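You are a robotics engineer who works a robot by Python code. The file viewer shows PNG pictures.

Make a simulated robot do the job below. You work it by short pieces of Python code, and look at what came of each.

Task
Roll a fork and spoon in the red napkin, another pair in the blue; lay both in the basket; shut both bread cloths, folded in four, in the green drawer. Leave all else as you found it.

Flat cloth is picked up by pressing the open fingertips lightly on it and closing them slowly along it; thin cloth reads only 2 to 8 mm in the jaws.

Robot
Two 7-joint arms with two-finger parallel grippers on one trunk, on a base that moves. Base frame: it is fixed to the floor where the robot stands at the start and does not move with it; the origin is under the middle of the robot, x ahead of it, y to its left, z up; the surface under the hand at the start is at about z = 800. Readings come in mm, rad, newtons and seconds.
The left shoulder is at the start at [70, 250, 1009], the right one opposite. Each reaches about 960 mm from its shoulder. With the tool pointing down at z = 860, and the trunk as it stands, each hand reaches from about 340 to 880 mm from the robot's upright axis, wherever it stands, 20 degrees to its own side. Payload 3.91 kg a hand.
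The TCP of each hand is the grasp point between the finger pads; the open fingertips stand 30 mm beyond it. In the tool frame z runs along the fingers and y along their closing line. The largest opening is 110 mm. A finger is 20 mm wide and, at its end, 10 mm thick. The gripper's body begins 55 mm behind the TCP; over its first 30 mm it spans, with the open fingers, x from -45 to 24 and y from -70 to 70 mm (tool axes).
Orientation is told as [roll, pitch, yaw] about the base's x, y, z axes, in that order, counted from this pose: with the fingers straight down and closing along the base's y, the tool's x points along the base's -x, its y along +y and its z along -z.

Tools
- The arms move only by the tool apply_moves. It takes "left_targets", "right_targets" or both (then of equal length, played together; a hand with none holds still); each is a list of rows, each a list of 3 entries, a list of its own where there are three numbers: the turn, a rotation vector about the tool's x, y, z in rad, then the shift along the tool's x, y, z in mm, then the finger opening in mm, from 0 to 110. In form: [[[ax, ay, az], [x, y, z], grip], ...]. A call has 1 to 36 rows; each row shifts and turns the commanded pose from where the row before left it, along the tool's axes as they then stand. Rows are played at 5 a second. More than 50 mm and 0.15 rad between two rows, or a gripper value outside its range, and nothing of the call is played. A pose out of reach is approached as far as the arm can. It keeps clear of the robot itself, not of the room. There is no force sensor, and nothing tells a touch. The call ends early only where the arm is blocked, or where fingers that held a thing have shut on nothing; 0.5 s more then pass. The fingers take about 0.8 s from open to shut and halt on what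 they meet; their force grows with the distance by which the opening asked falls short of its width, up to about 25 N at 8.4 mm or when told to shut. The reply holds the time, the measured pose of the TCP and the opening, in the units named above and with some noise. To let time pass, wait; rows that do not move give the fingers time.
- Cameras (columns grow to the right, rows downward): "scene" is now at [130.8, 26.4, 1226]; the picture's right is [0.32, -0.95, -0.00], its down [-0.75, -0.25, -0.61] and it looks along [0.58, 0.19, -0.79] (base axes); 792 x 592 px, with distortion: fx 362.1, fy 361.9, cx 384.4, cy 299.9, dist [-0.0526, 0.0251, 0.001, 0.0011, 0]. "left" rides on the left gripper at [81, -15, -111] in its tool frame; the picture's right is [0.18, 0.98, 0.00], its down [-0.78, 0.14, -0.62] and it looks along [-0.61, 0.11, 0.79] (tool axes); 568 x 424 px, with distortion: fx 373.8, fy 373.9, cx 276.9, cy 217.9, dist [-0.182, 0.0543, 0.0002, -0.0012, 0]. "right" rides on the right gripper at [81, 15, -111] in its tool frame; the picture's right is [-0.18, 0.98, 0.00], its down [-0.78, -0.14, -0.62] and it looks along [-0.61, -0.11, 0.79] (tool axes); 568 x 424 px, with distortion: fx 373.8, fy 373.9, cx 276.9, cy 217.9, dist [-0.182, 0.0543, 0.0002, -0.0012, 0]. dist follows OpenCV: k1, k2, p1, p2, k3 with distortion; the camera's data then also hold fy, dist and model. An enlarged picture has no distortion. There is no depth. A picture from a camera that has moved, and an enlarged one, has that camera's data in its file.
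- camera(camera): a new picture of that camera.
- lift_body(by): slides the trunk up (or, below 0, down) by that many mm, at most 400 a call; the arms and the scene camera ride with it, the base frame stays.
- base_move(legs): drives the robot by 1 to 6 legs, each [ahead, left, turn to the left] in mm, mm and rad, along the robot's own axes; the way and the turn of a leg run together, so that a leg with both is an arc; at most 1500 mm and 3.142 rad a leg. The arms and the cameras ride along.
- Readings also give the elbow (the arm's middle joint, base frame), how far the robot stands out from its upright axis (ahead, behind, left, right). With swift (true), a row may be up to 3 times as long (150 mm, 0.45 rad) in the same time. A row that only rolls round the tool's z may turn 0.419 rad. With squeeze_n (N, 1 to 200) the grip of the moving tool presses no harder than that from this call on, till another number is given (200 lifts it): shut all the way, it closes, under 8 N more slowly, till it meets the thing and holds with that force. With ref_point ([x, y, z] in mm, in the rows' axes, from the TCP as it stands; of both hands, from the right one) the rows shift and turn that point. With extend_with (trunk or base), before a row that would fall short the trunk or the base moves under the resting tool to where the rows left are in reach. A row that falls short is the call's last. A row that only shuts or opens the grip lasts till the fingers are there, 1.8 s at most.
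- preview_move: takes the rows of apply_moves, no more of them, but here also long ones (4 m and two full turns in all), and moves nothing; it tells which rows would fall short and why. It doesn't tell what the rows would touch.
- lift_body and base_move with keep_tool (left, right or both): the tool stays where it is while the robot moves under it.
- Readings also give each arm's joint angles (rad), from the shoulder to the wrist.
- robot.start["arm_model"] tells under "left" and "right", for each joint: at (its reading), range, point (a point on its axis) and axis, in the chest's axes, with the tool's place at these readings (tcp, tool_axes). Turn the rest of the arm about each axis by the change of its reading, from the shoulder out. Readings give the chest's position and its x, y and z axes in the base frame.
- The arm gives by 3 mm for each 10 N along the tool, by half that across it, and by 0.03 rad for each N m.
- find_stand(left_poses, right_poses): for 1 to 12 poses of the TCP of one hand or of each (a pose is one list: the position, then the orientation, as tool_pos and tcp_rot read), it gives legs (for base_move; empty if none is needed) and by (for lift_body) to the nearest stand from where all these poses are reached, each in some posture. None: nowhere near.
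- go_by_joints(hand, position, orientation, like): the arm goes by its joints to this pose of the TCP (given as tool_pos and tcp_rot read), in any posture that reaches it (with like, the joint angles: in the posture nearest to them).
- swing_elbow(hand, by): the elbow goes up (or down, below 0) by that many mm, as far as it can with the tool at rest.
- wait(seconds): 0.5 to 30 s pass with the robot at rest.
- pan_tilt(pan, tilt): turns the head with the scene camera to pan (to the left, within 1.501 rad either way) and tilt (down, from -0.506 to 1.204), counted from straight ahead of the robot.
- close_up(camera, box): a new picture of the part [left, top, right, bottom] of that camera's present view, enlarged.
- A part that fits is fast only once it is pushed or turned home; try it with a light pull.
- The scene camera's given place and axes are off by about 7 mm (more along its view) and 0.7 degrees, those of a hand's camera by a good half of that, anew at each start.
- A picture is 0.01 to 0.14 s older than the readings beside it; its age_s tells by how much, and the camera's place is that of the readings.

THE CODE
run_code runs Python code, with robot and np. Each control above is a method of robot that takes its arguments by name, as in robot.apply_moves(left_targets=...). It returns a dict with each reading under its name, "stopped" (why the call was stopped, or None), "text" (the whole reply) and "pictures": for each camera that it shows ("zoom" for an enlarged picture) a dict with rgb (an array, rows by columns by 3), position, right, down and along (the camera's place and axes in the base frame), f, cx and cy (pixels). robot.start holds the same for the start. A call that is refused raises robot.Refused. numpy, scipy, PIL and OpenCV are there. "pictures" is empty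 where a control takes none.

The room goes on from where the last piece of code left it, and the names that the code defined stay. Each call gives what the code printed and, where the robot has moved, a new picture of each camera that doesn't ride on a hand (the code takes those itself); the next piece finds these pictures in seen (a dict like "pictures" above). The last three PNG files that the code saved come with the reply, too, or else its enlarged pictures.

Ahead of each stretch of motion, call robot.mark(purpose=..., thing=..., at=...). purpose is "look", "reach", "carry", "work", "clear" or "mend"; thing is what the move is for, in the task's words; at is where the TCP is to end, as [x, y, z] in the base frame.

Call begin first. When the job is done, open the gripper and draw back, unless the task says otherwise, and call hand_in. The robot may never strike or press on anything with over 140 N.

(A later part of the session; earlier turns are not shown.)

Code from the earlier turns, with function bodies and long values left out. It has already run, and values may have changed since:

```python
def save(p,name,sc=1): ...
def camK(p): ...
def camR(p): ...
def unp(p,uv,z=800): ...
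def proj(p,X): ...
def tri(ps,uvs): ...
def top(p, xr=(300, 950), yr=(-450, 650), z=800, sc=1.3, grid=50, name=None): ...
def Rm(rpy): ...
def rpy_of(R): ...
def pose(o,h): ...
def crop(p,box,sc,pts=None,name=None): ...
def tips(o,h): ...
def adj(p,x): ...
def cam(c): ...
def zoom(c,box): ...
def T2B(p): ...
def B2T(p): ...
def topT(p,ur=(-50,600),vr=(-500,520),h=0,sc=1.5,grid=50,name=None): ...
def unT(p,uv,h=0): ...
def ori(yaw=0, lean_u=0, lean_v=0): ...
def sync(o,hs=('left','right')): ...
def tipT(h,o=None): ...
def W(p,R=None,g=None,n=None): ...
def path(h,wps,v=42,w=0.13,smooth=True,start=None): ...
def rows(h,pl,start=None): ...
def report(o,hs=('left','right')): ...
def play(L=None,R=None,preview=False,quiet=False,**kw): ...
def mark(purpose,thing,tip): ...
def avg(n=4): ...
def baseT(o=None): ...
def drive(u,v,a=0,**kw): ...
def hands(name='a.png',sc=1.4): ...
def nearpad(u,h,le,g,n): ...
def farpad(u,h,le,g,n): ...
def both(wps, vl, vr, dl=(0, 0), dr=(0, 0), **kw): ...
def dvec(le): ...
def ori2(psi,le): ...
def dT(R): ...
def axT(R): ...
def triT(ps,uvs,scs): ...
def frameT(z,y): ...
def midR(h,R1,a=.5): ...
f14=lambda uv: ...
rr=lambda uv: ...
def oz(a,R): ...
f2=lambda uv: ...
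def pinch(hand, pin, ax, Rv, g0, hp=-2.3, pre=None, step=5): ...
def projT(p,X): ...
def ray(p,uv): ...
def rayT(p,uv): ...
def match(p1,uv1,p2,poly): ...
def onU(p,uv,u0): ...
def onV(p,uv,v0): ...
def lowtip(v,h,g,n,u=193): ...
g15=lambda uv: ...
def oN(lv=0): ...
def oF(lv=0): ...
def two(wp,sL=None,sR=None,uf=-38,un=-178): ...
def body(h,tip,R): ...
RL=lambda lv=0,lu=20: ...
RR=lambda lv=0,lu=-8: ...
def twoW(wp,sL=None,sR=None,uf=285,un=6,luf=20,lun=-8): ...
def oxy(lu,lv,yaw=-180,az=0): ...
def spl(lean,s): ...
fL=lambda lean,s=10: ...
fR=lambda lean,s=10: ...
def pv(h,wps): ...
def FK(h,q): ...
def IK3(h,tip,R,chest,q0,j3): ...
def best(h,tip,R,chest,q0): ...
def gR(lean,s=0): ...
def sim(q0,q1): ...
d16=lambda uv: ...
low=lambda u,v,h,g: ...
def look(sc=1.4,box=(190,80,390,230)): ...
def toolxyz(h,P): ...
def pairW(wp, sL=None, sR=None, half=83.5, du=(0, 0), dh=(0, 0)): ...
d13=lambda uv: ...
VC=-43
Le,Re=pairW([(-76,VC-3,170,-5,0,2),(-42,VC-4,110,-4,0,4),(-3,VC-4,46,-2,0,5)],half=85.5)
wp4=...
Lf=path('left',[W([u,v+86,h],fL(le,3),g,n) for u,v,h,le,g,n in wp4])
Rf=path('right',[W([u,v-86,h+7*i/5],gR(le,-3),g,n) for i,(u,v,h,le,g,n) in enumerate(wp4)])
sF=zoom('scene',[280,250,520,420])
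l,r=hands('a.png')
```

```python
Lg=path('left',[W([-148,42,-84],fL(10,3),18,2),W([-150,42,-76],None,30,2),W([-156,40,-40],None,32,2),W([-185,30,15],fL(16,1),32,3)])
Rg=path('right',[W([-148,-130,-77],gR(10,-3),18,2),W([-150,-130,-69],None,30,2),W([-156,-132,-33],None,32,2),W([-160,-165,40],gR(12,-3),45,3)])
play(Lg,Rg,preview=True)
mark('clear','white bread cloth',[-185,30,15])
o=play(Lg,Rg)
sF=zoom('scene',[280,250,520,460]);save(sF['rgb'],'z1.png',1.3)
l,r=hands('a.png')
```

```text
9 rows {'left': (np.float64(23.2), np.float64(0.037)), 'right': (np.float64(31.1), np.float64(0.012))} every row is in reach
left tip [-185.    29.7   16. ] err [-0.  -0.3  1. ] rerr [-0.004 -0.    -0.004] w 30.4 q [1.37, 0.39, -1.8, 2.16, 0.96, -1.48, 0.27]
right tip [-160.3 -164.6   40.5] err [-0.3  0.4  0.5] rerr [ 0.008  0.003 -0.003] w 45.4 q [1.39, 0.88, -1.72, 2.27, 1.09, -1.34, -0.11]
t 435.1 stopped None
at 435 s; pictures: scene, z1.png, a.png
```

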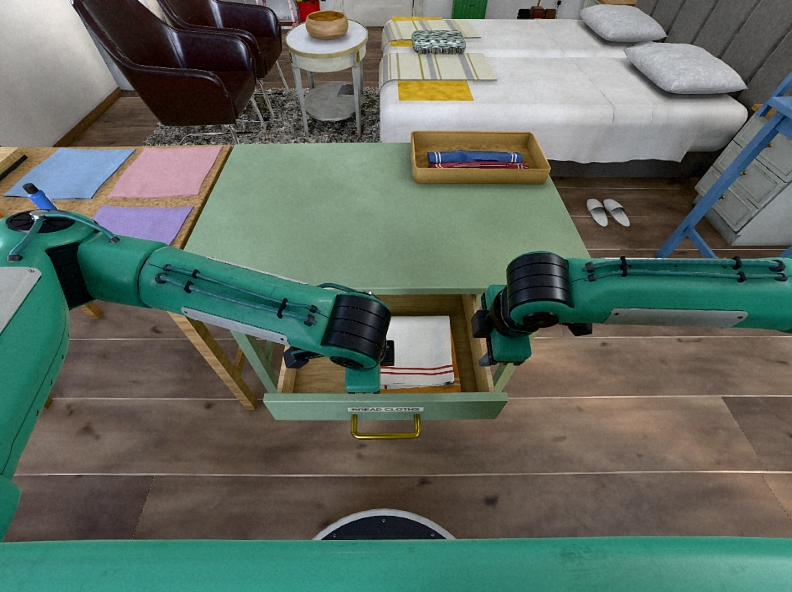

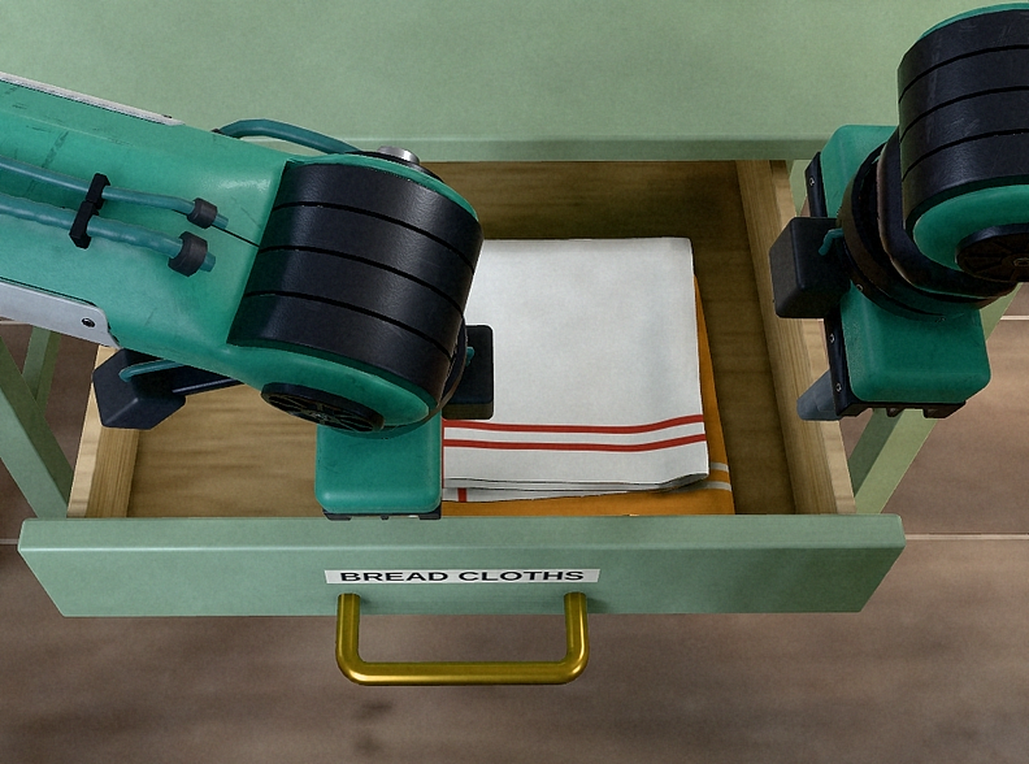

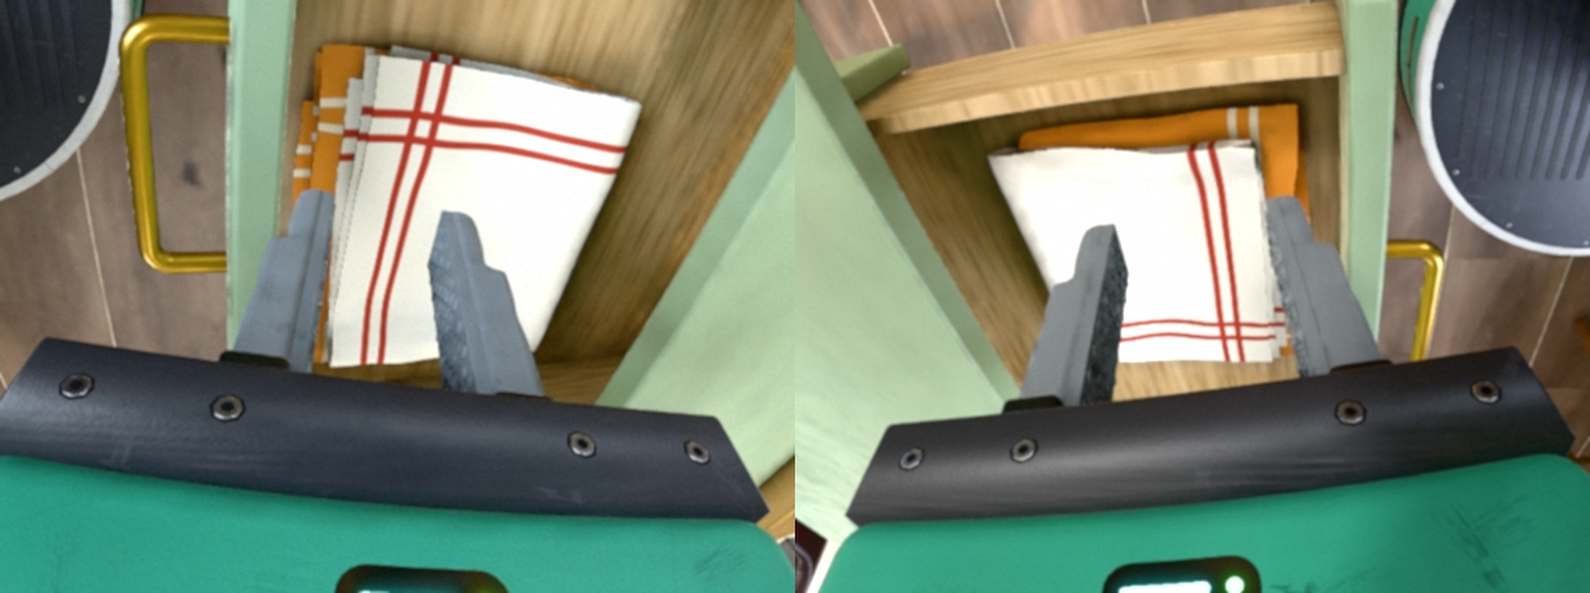

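```python
print('white top cross',triT([l,r],[(430,143),(1234-795,324)],[1.4,1.4]))
print('white corner R',triT([l,r],[(331,365),(1252-795,141)],[1.4,1.4]))
print('white back right',triT([sF,r],[(690,239),(990-795,157)],[1.3,1.4]))
print('handle R corner',triT([l,r],[(152,260),(1434-795,252)],[1.4,1.4]))
print(unT(l,f14((131,70)),-95),unT(l,f14((146,220)),-95),unT(l,f14((229,100)),-31),unT(l,f14((291,60)),-31))
print(onU(l,f14((228,29)),-229))
lz=zoom('left',[200,10,480,220]);save(lz['rgb'],'z2.png',2)
```

```text
white top cross (array([-129.1,   11.2,  -98.2]), array([4.9, 4.9]))
white corner R (array([-163. , -137.6,  -84.9]), array([0.4, 0.4]))
white back right (array([  -5.3, -143.8,  -85.3]), array([0.5, 0.5]))
handle R corner (array([-265. ,  -56.6,  -93.3]), array([0.5, 0.5]))
[-267.03692733   40.52935094  -95.        ] [-266.42585571  -33.45527446  -95.        ] [-228.13629696   50.57233577  -31.        ] [-208.95722313   64.88734738  -31.        ]
[-229.    73.3  -30.4]
at 435 s; pictures: z2.png
```

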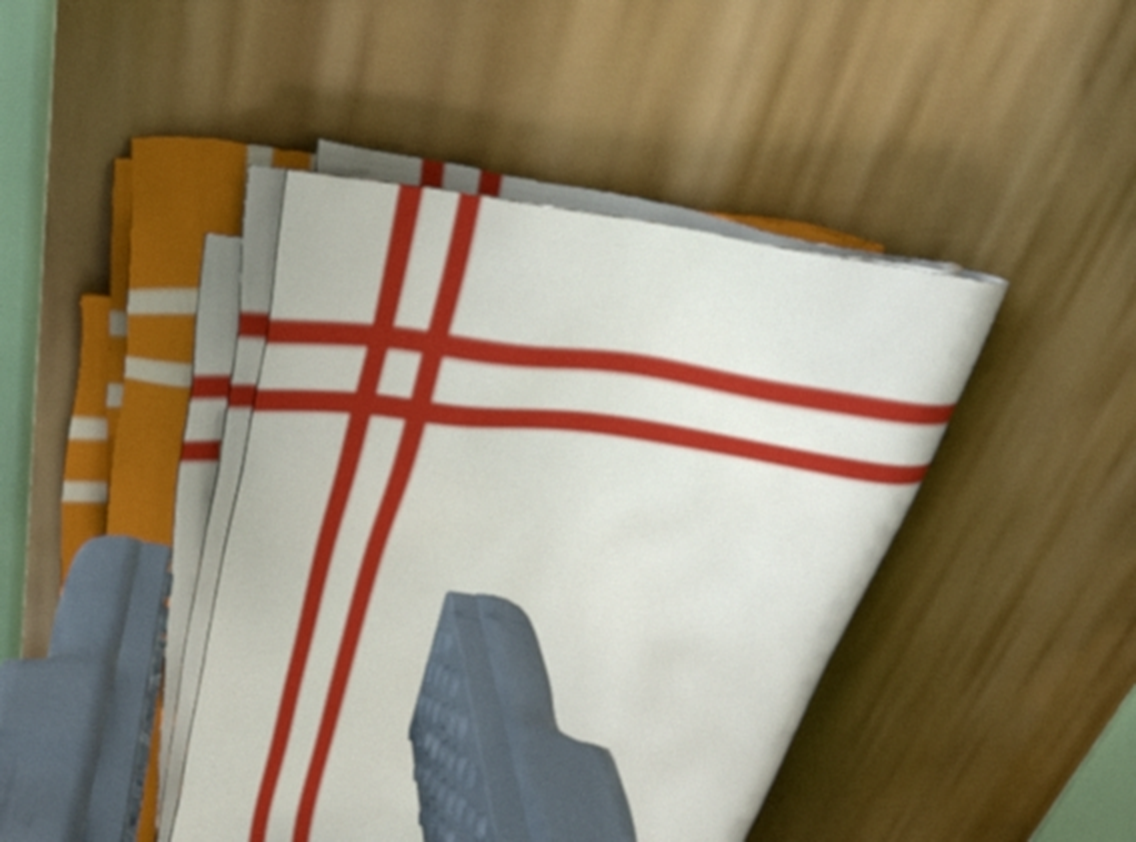

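```python
BAR=np.array([-267.,0,-94.])
def fv(le): return np.array([np.sin(np.radians(le)),0,-np.cos(np.radians(le))])
def nv(le): return np.array([np.cos(np.radians(le)),0,np.sin(np.radians(le))])
le=34
Lh=path('left',[W([-262,10,2],ori(-90,22),32,3),W(BAR-38*fv(le)-4*nv(le),ori(-90,30),32,3),W(BAR+14*fv(le)-3*nv(le),ori(-90,le),32,3)])
play(Lh,preview=True)
Lpush=path('left',[W(BAR+[20,0,0]+14*fv(35),ori(-90,35),0,3),W(BAR+[225,0,0]+14*fv(45),ori(-90,45),0,9),W(BAR+[252,0,0]+14*fv(45),ori(-90,45),0,3)],start=Lh[-1])
play(Lh+Lpush,preview=True)
```

```text
9 rows {'left': (np.float64(33.8), np.float64(0.047))} every row is in reach
24 rows {'left': (np.float64(33.8), np.float64(0.047))} every row is in reach
at 435 s; pictures: scene
```

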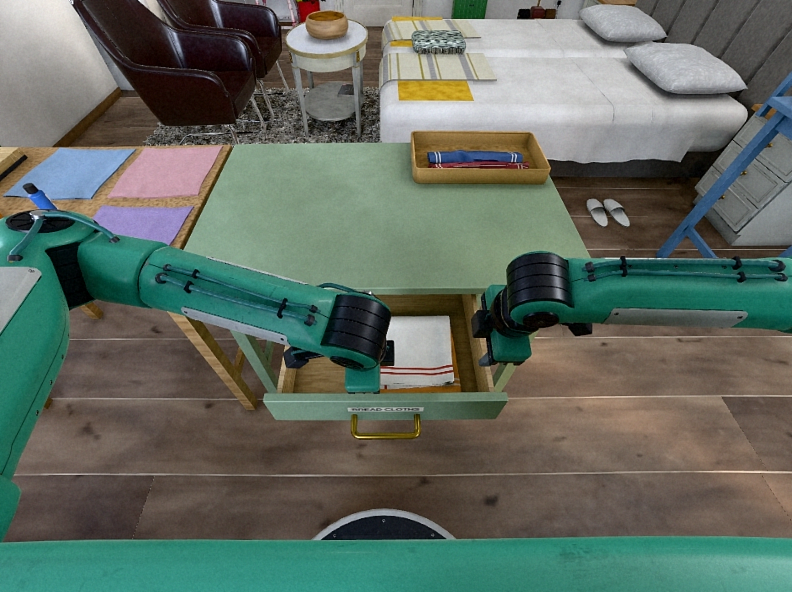

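```python
mark('reach','green drawer',BAR+14*fv(le))
o=play(Lh)
l=cam('left');save(l['rgb'],'a.png',2)
sF=zoom('scene',[300,290,480,420]);save(sF['rgb'],'z1.png',1.3)
```

```text
left tip [-261.4   -1.1 -105.7] err [ 0.2 -1.1  1.5] rerr [ 0.002 -0.001 -0.   ] w 30.4 q [1.14, 0.12, -2.17, 2.09, 0.38, -1.66, 0.69]
t 437.3 stopped None
at 437 s; pictures: scene, a.png, z1.png
```

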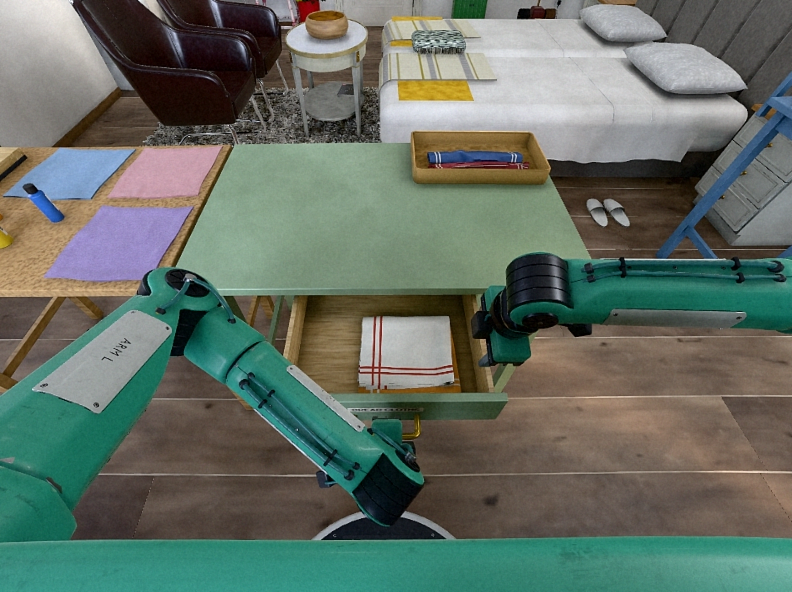

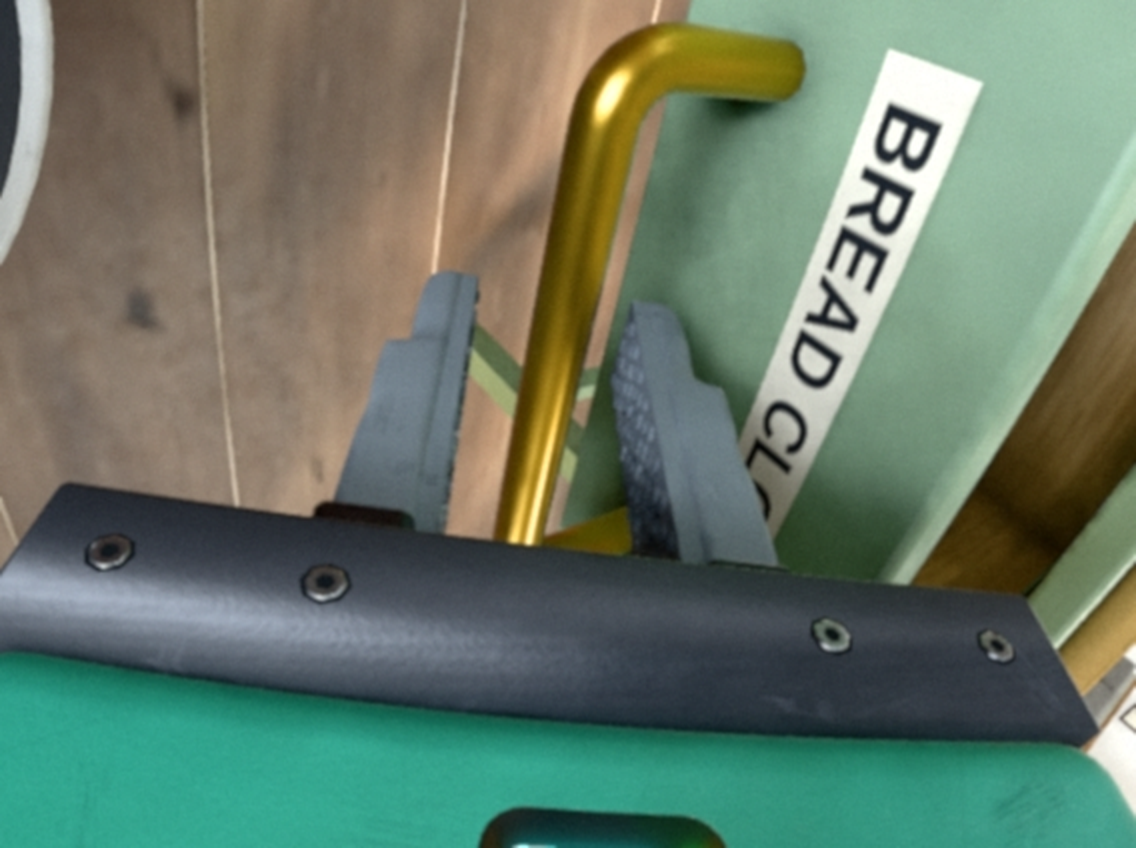

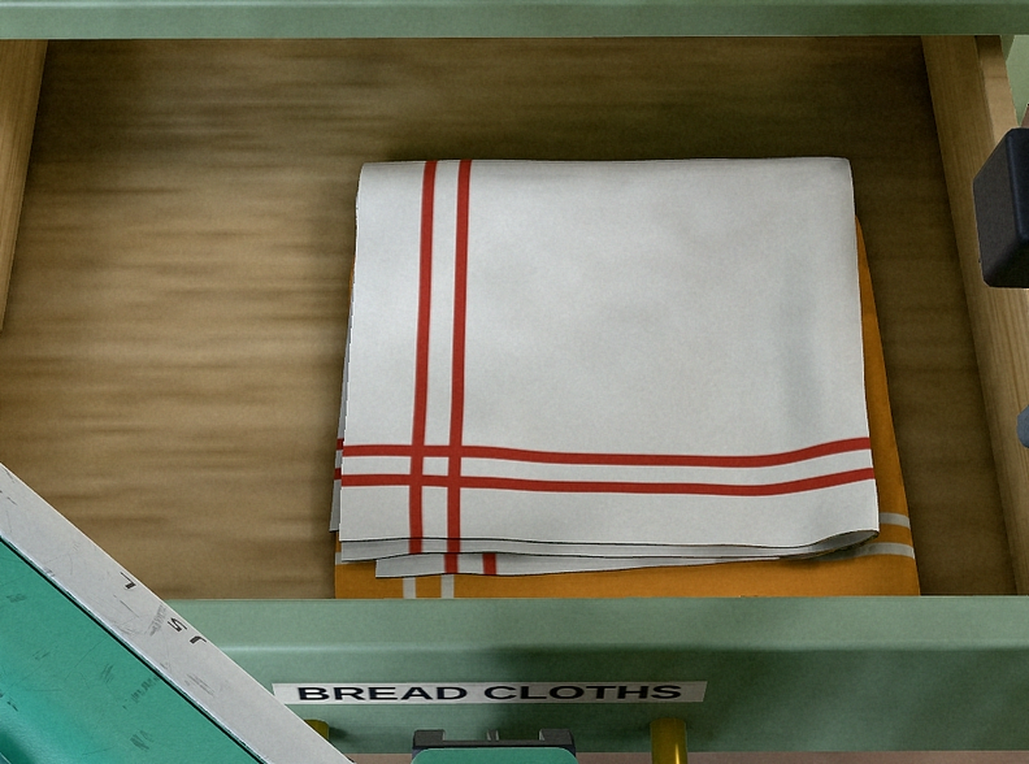

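```python
B2=BAR-1.5*nv(34)
mark('work','green drawer',B2+[262,0,0]+14*fv(45))
Lpush=path('left',[W(B2+14*fv(34),ori(-90,34),0,3),W(None,None,0,1)],smooth=False)
o=play(Lpush)
if 6<o['left_width']<14:
    Lp2=path('left',[W(B2+[20,0,0]+14*fv(35),ori(-90,35),0,2),W(B2+[225,0,0]+14*fv(45),ori(-90,45),0,9),W(B2+[254,0,0]+14*fv(45),ori(-90,45),0,3),W(B2+[262,0,0]+14*fv(45),ori(-90,45),0,3)])
    o=play(Lp2)
l,r=hands('a.png')
sF=zoom('scene',[270,250,510,400]);save(sF['rgb'],'z1.png',1.3)
```

```text
left tip [-260.1   -1.4 -104.9] err [ 0.4 -1.4  1.5] rerr [ 0.    -0.002  0.005] w 11.8 q [1.14, 0.12, -2.17, 2.09, 0.38, -1.66, 0.69]
t 438.9 stopped None
left tip [   0.4   -3.3 -103.5] err [-3.3 -3.3  1.2] rerr [-0.003  0.006 -0.   ] w 11.8 q [1.31, 0.17, -2.11, 1.6, 0.39, -1.2, 0.43]
t 442.5 stopped None
at 443 s; pictures: scene, a.png, z1.png
```

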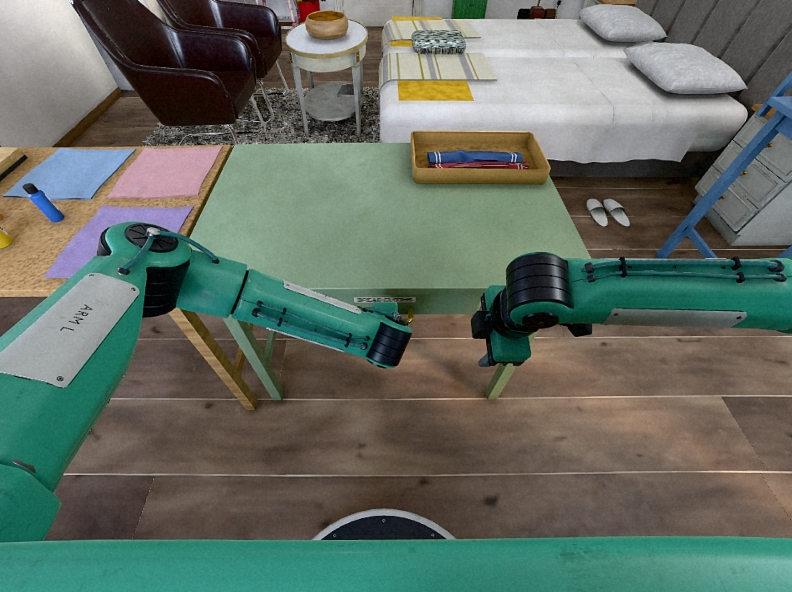

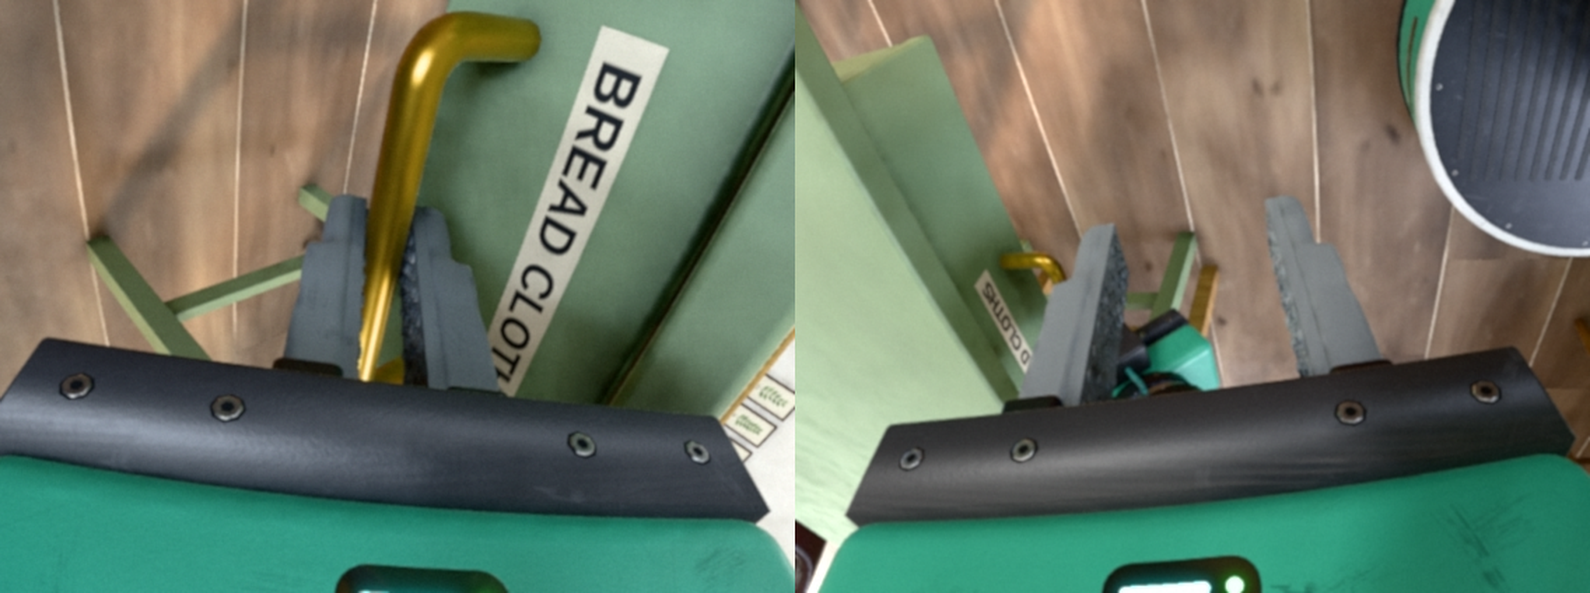

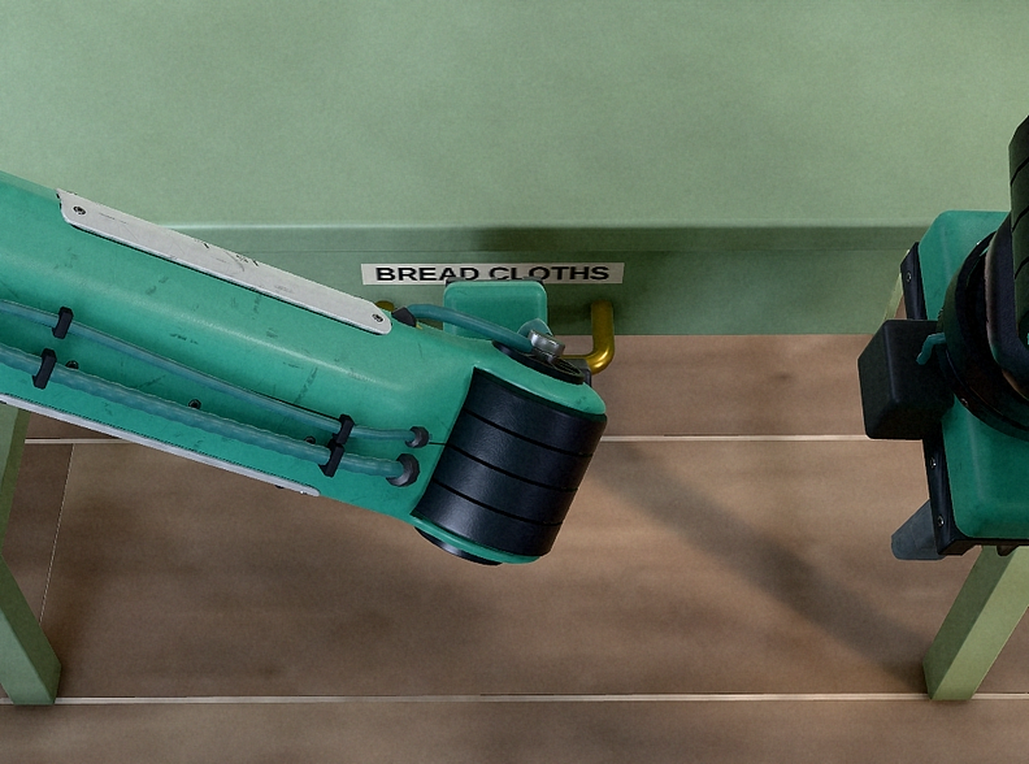

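```python
t0=np.array([1.5,-2.5,-104.])
mark('clear','green drawer',[-140,70,30])
Lr=path('left',[W(t0,ori(-90,45),30,3),W(t0-45*fv(45),None,32,2),W([-140,70,30],ori(-90,28),60,6)])
play(Lr,preview=True)
o=play(Lr)
s=cam('scene');save(s['rgb'],'s.png',1.5)
sF=zoom('scene',[270,250,510,400]);save(sF['rgb'],'z1.png',1.3)
sG=zoom('scene',[400,115,560,200]);save(sG['rgb'],'z2.png',1.5)
```

```text
11 rows {'left': (np.float64(32.9), np.float64(0.049))} every row is in reach
left tip [-139.2   68.7   31.5] err [ 0.8 -1.3  1.5] rerr [ 0.    -0.    -0.002] w 59.5 q [1.56, 0.44, -1.99, 2.21, 0.81, -1.4, 0.37]
t 445.3 stopped None
at 445 s; pictures: scene, s.png, z1.png, z2.png
```

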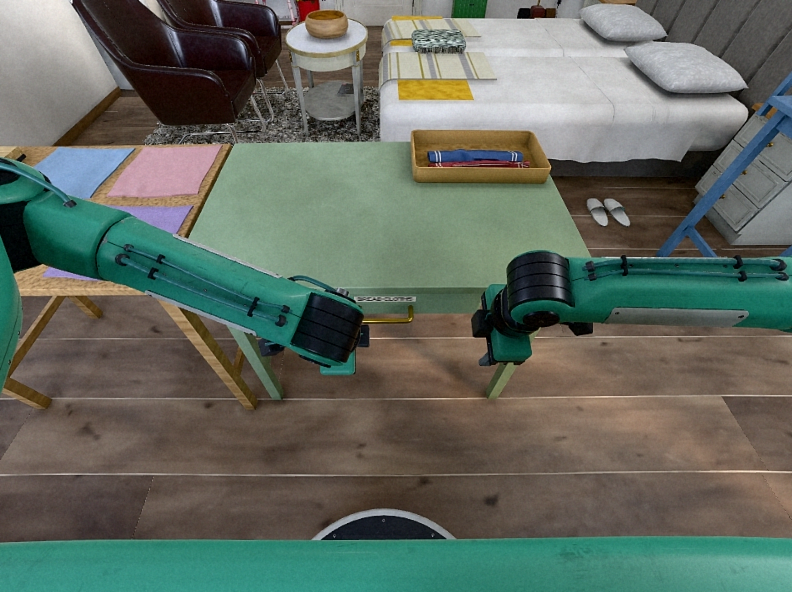

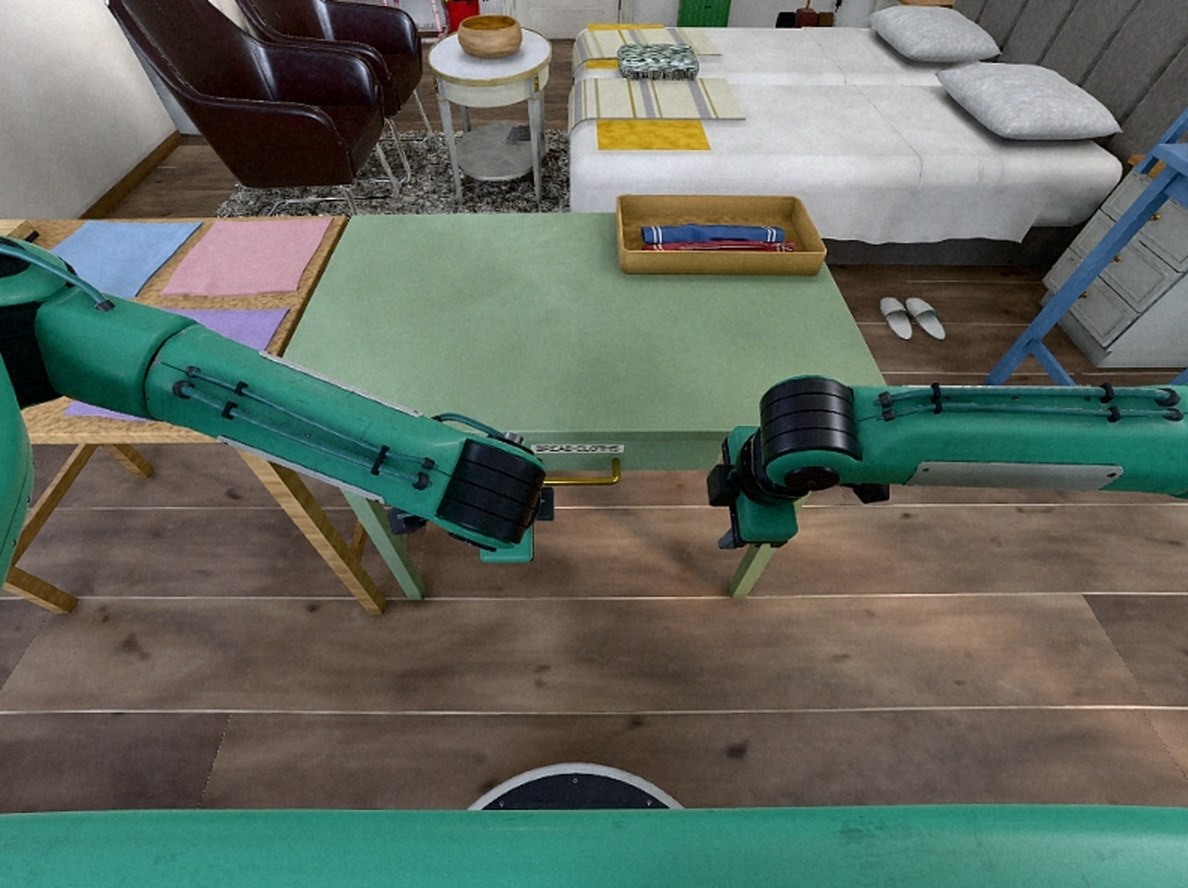

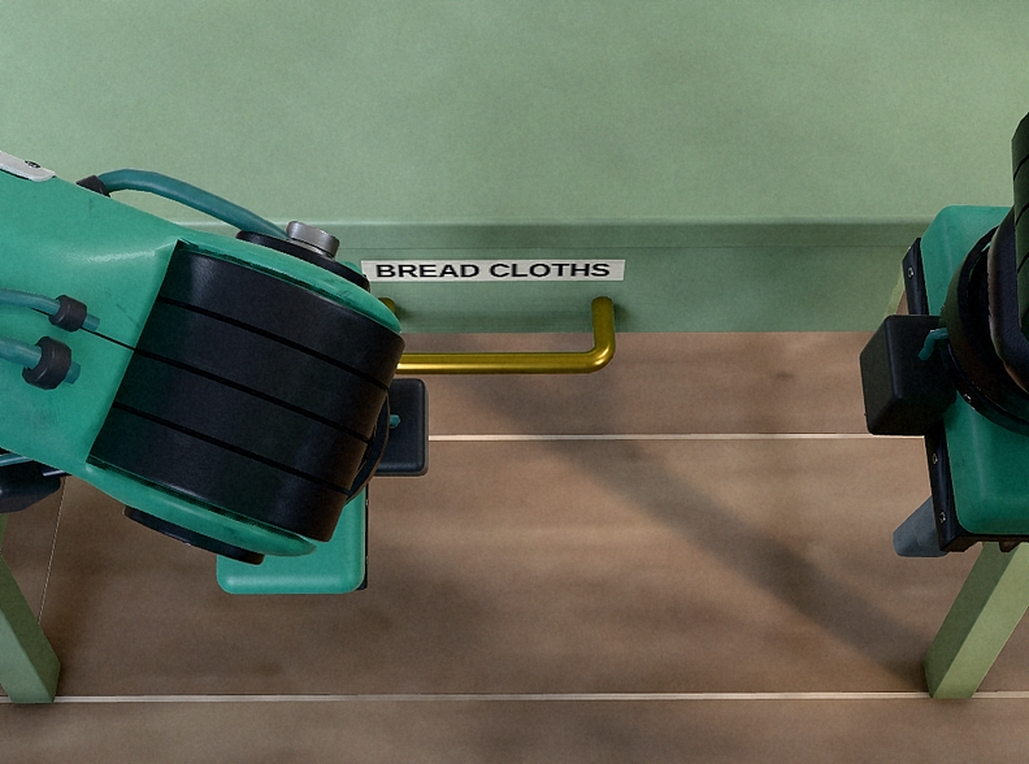

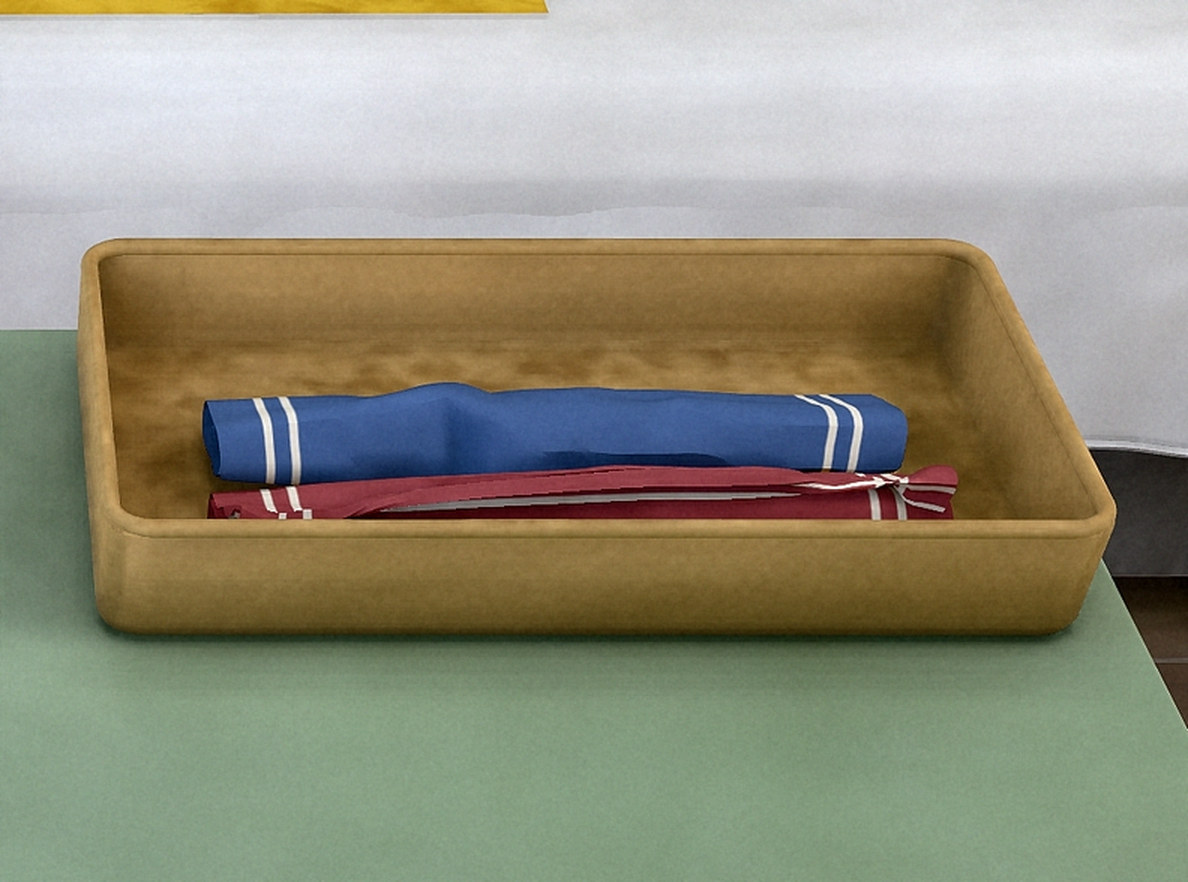

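```python
z=zoom('scene',[430,150,490,175]);save(z['rgb'],'z1.png',1.5)
z=zoom('scene',[475,150,535,175]);save(z['rgb'],'z2.png',1.5)
l,r=hands('a.png')
```

```text
at 445 s; pictures: z1.png, z2.png, a.png
```

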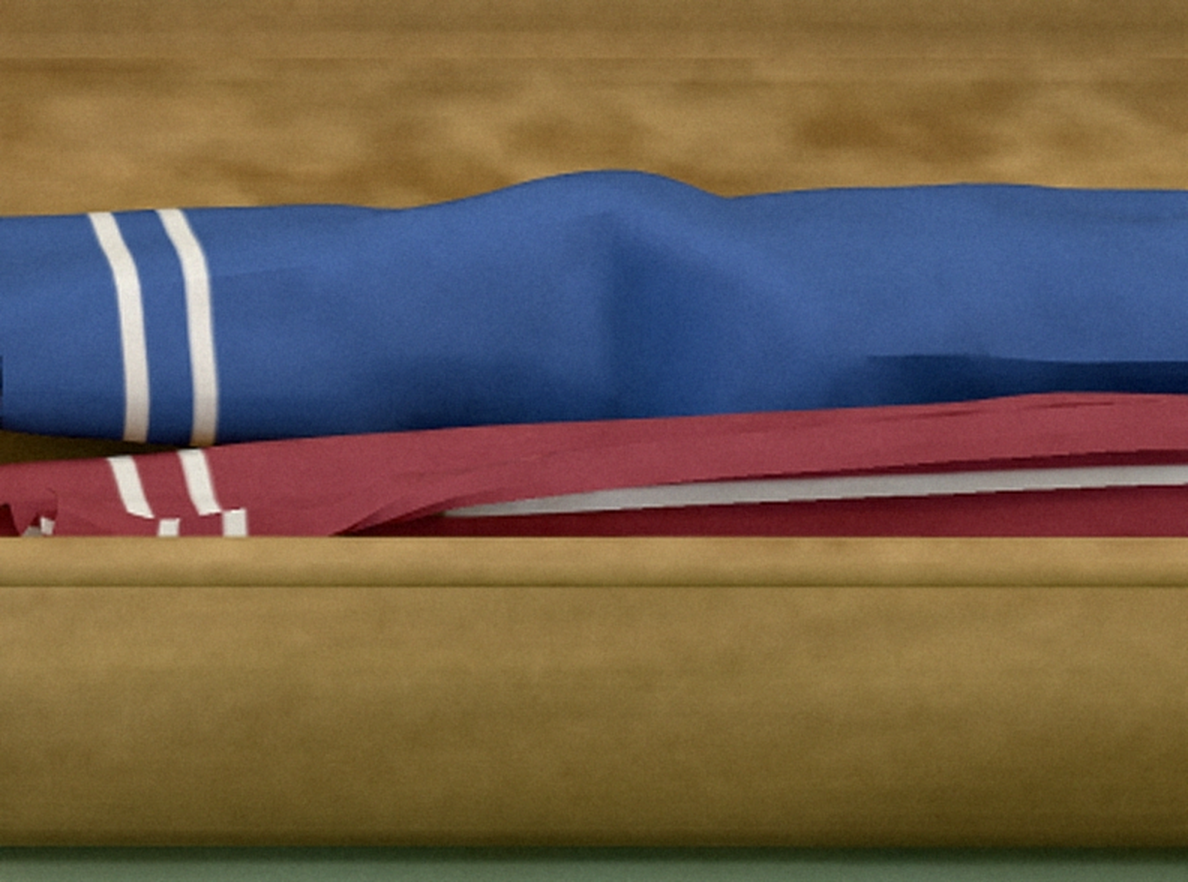

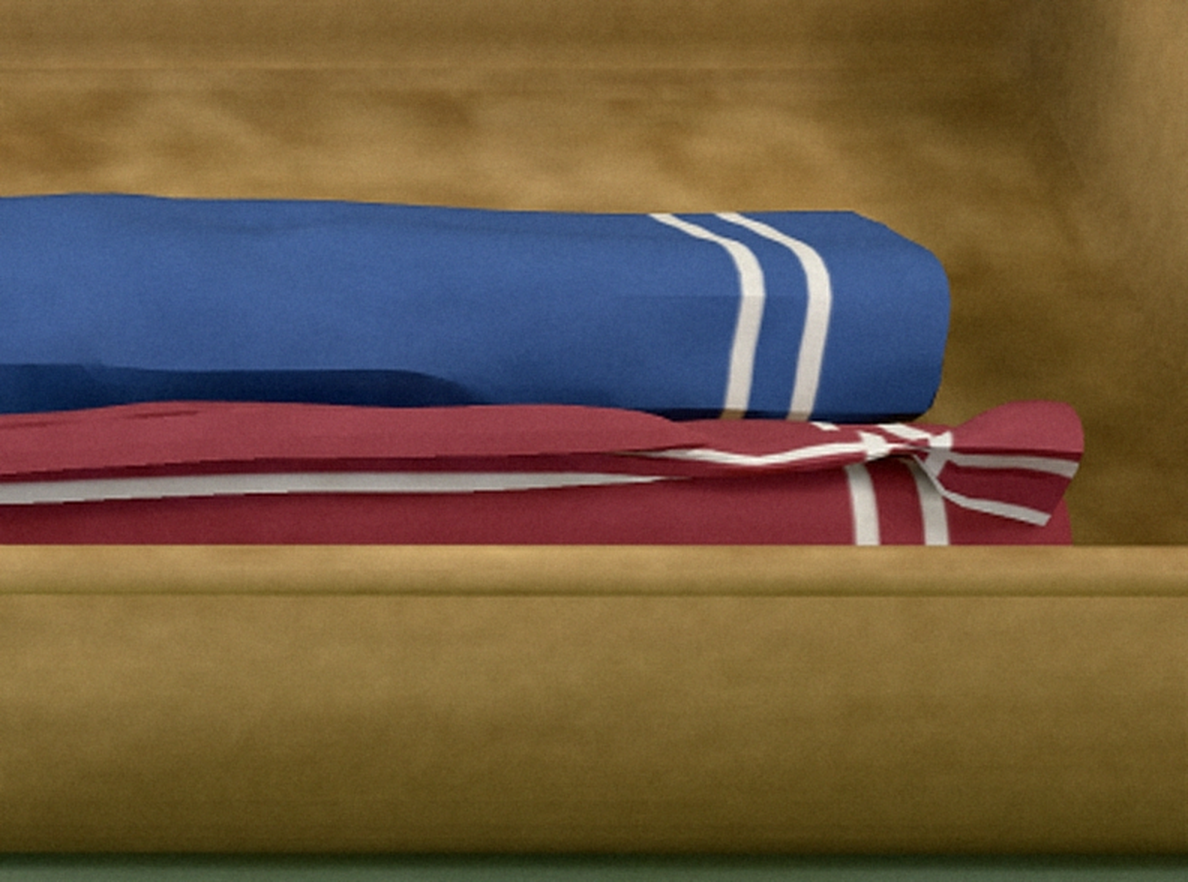

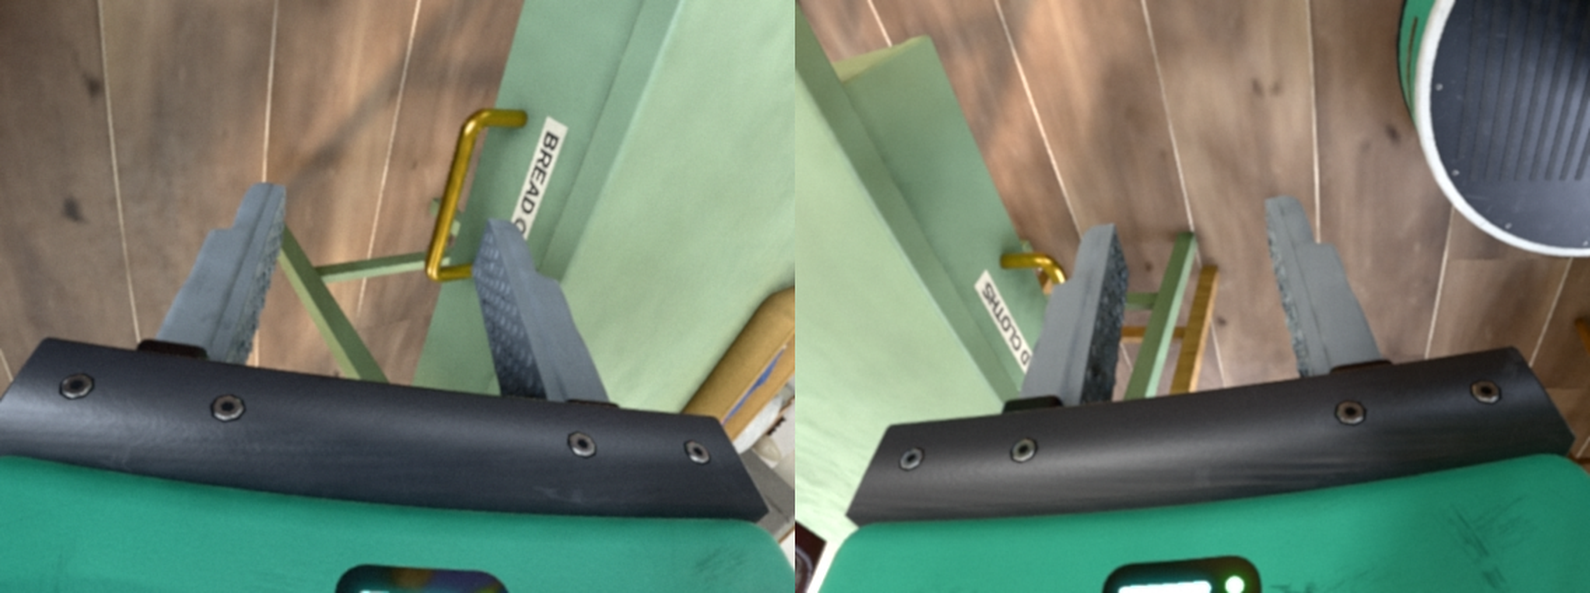

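Request:
hand_in()

```text
Handed in.
```

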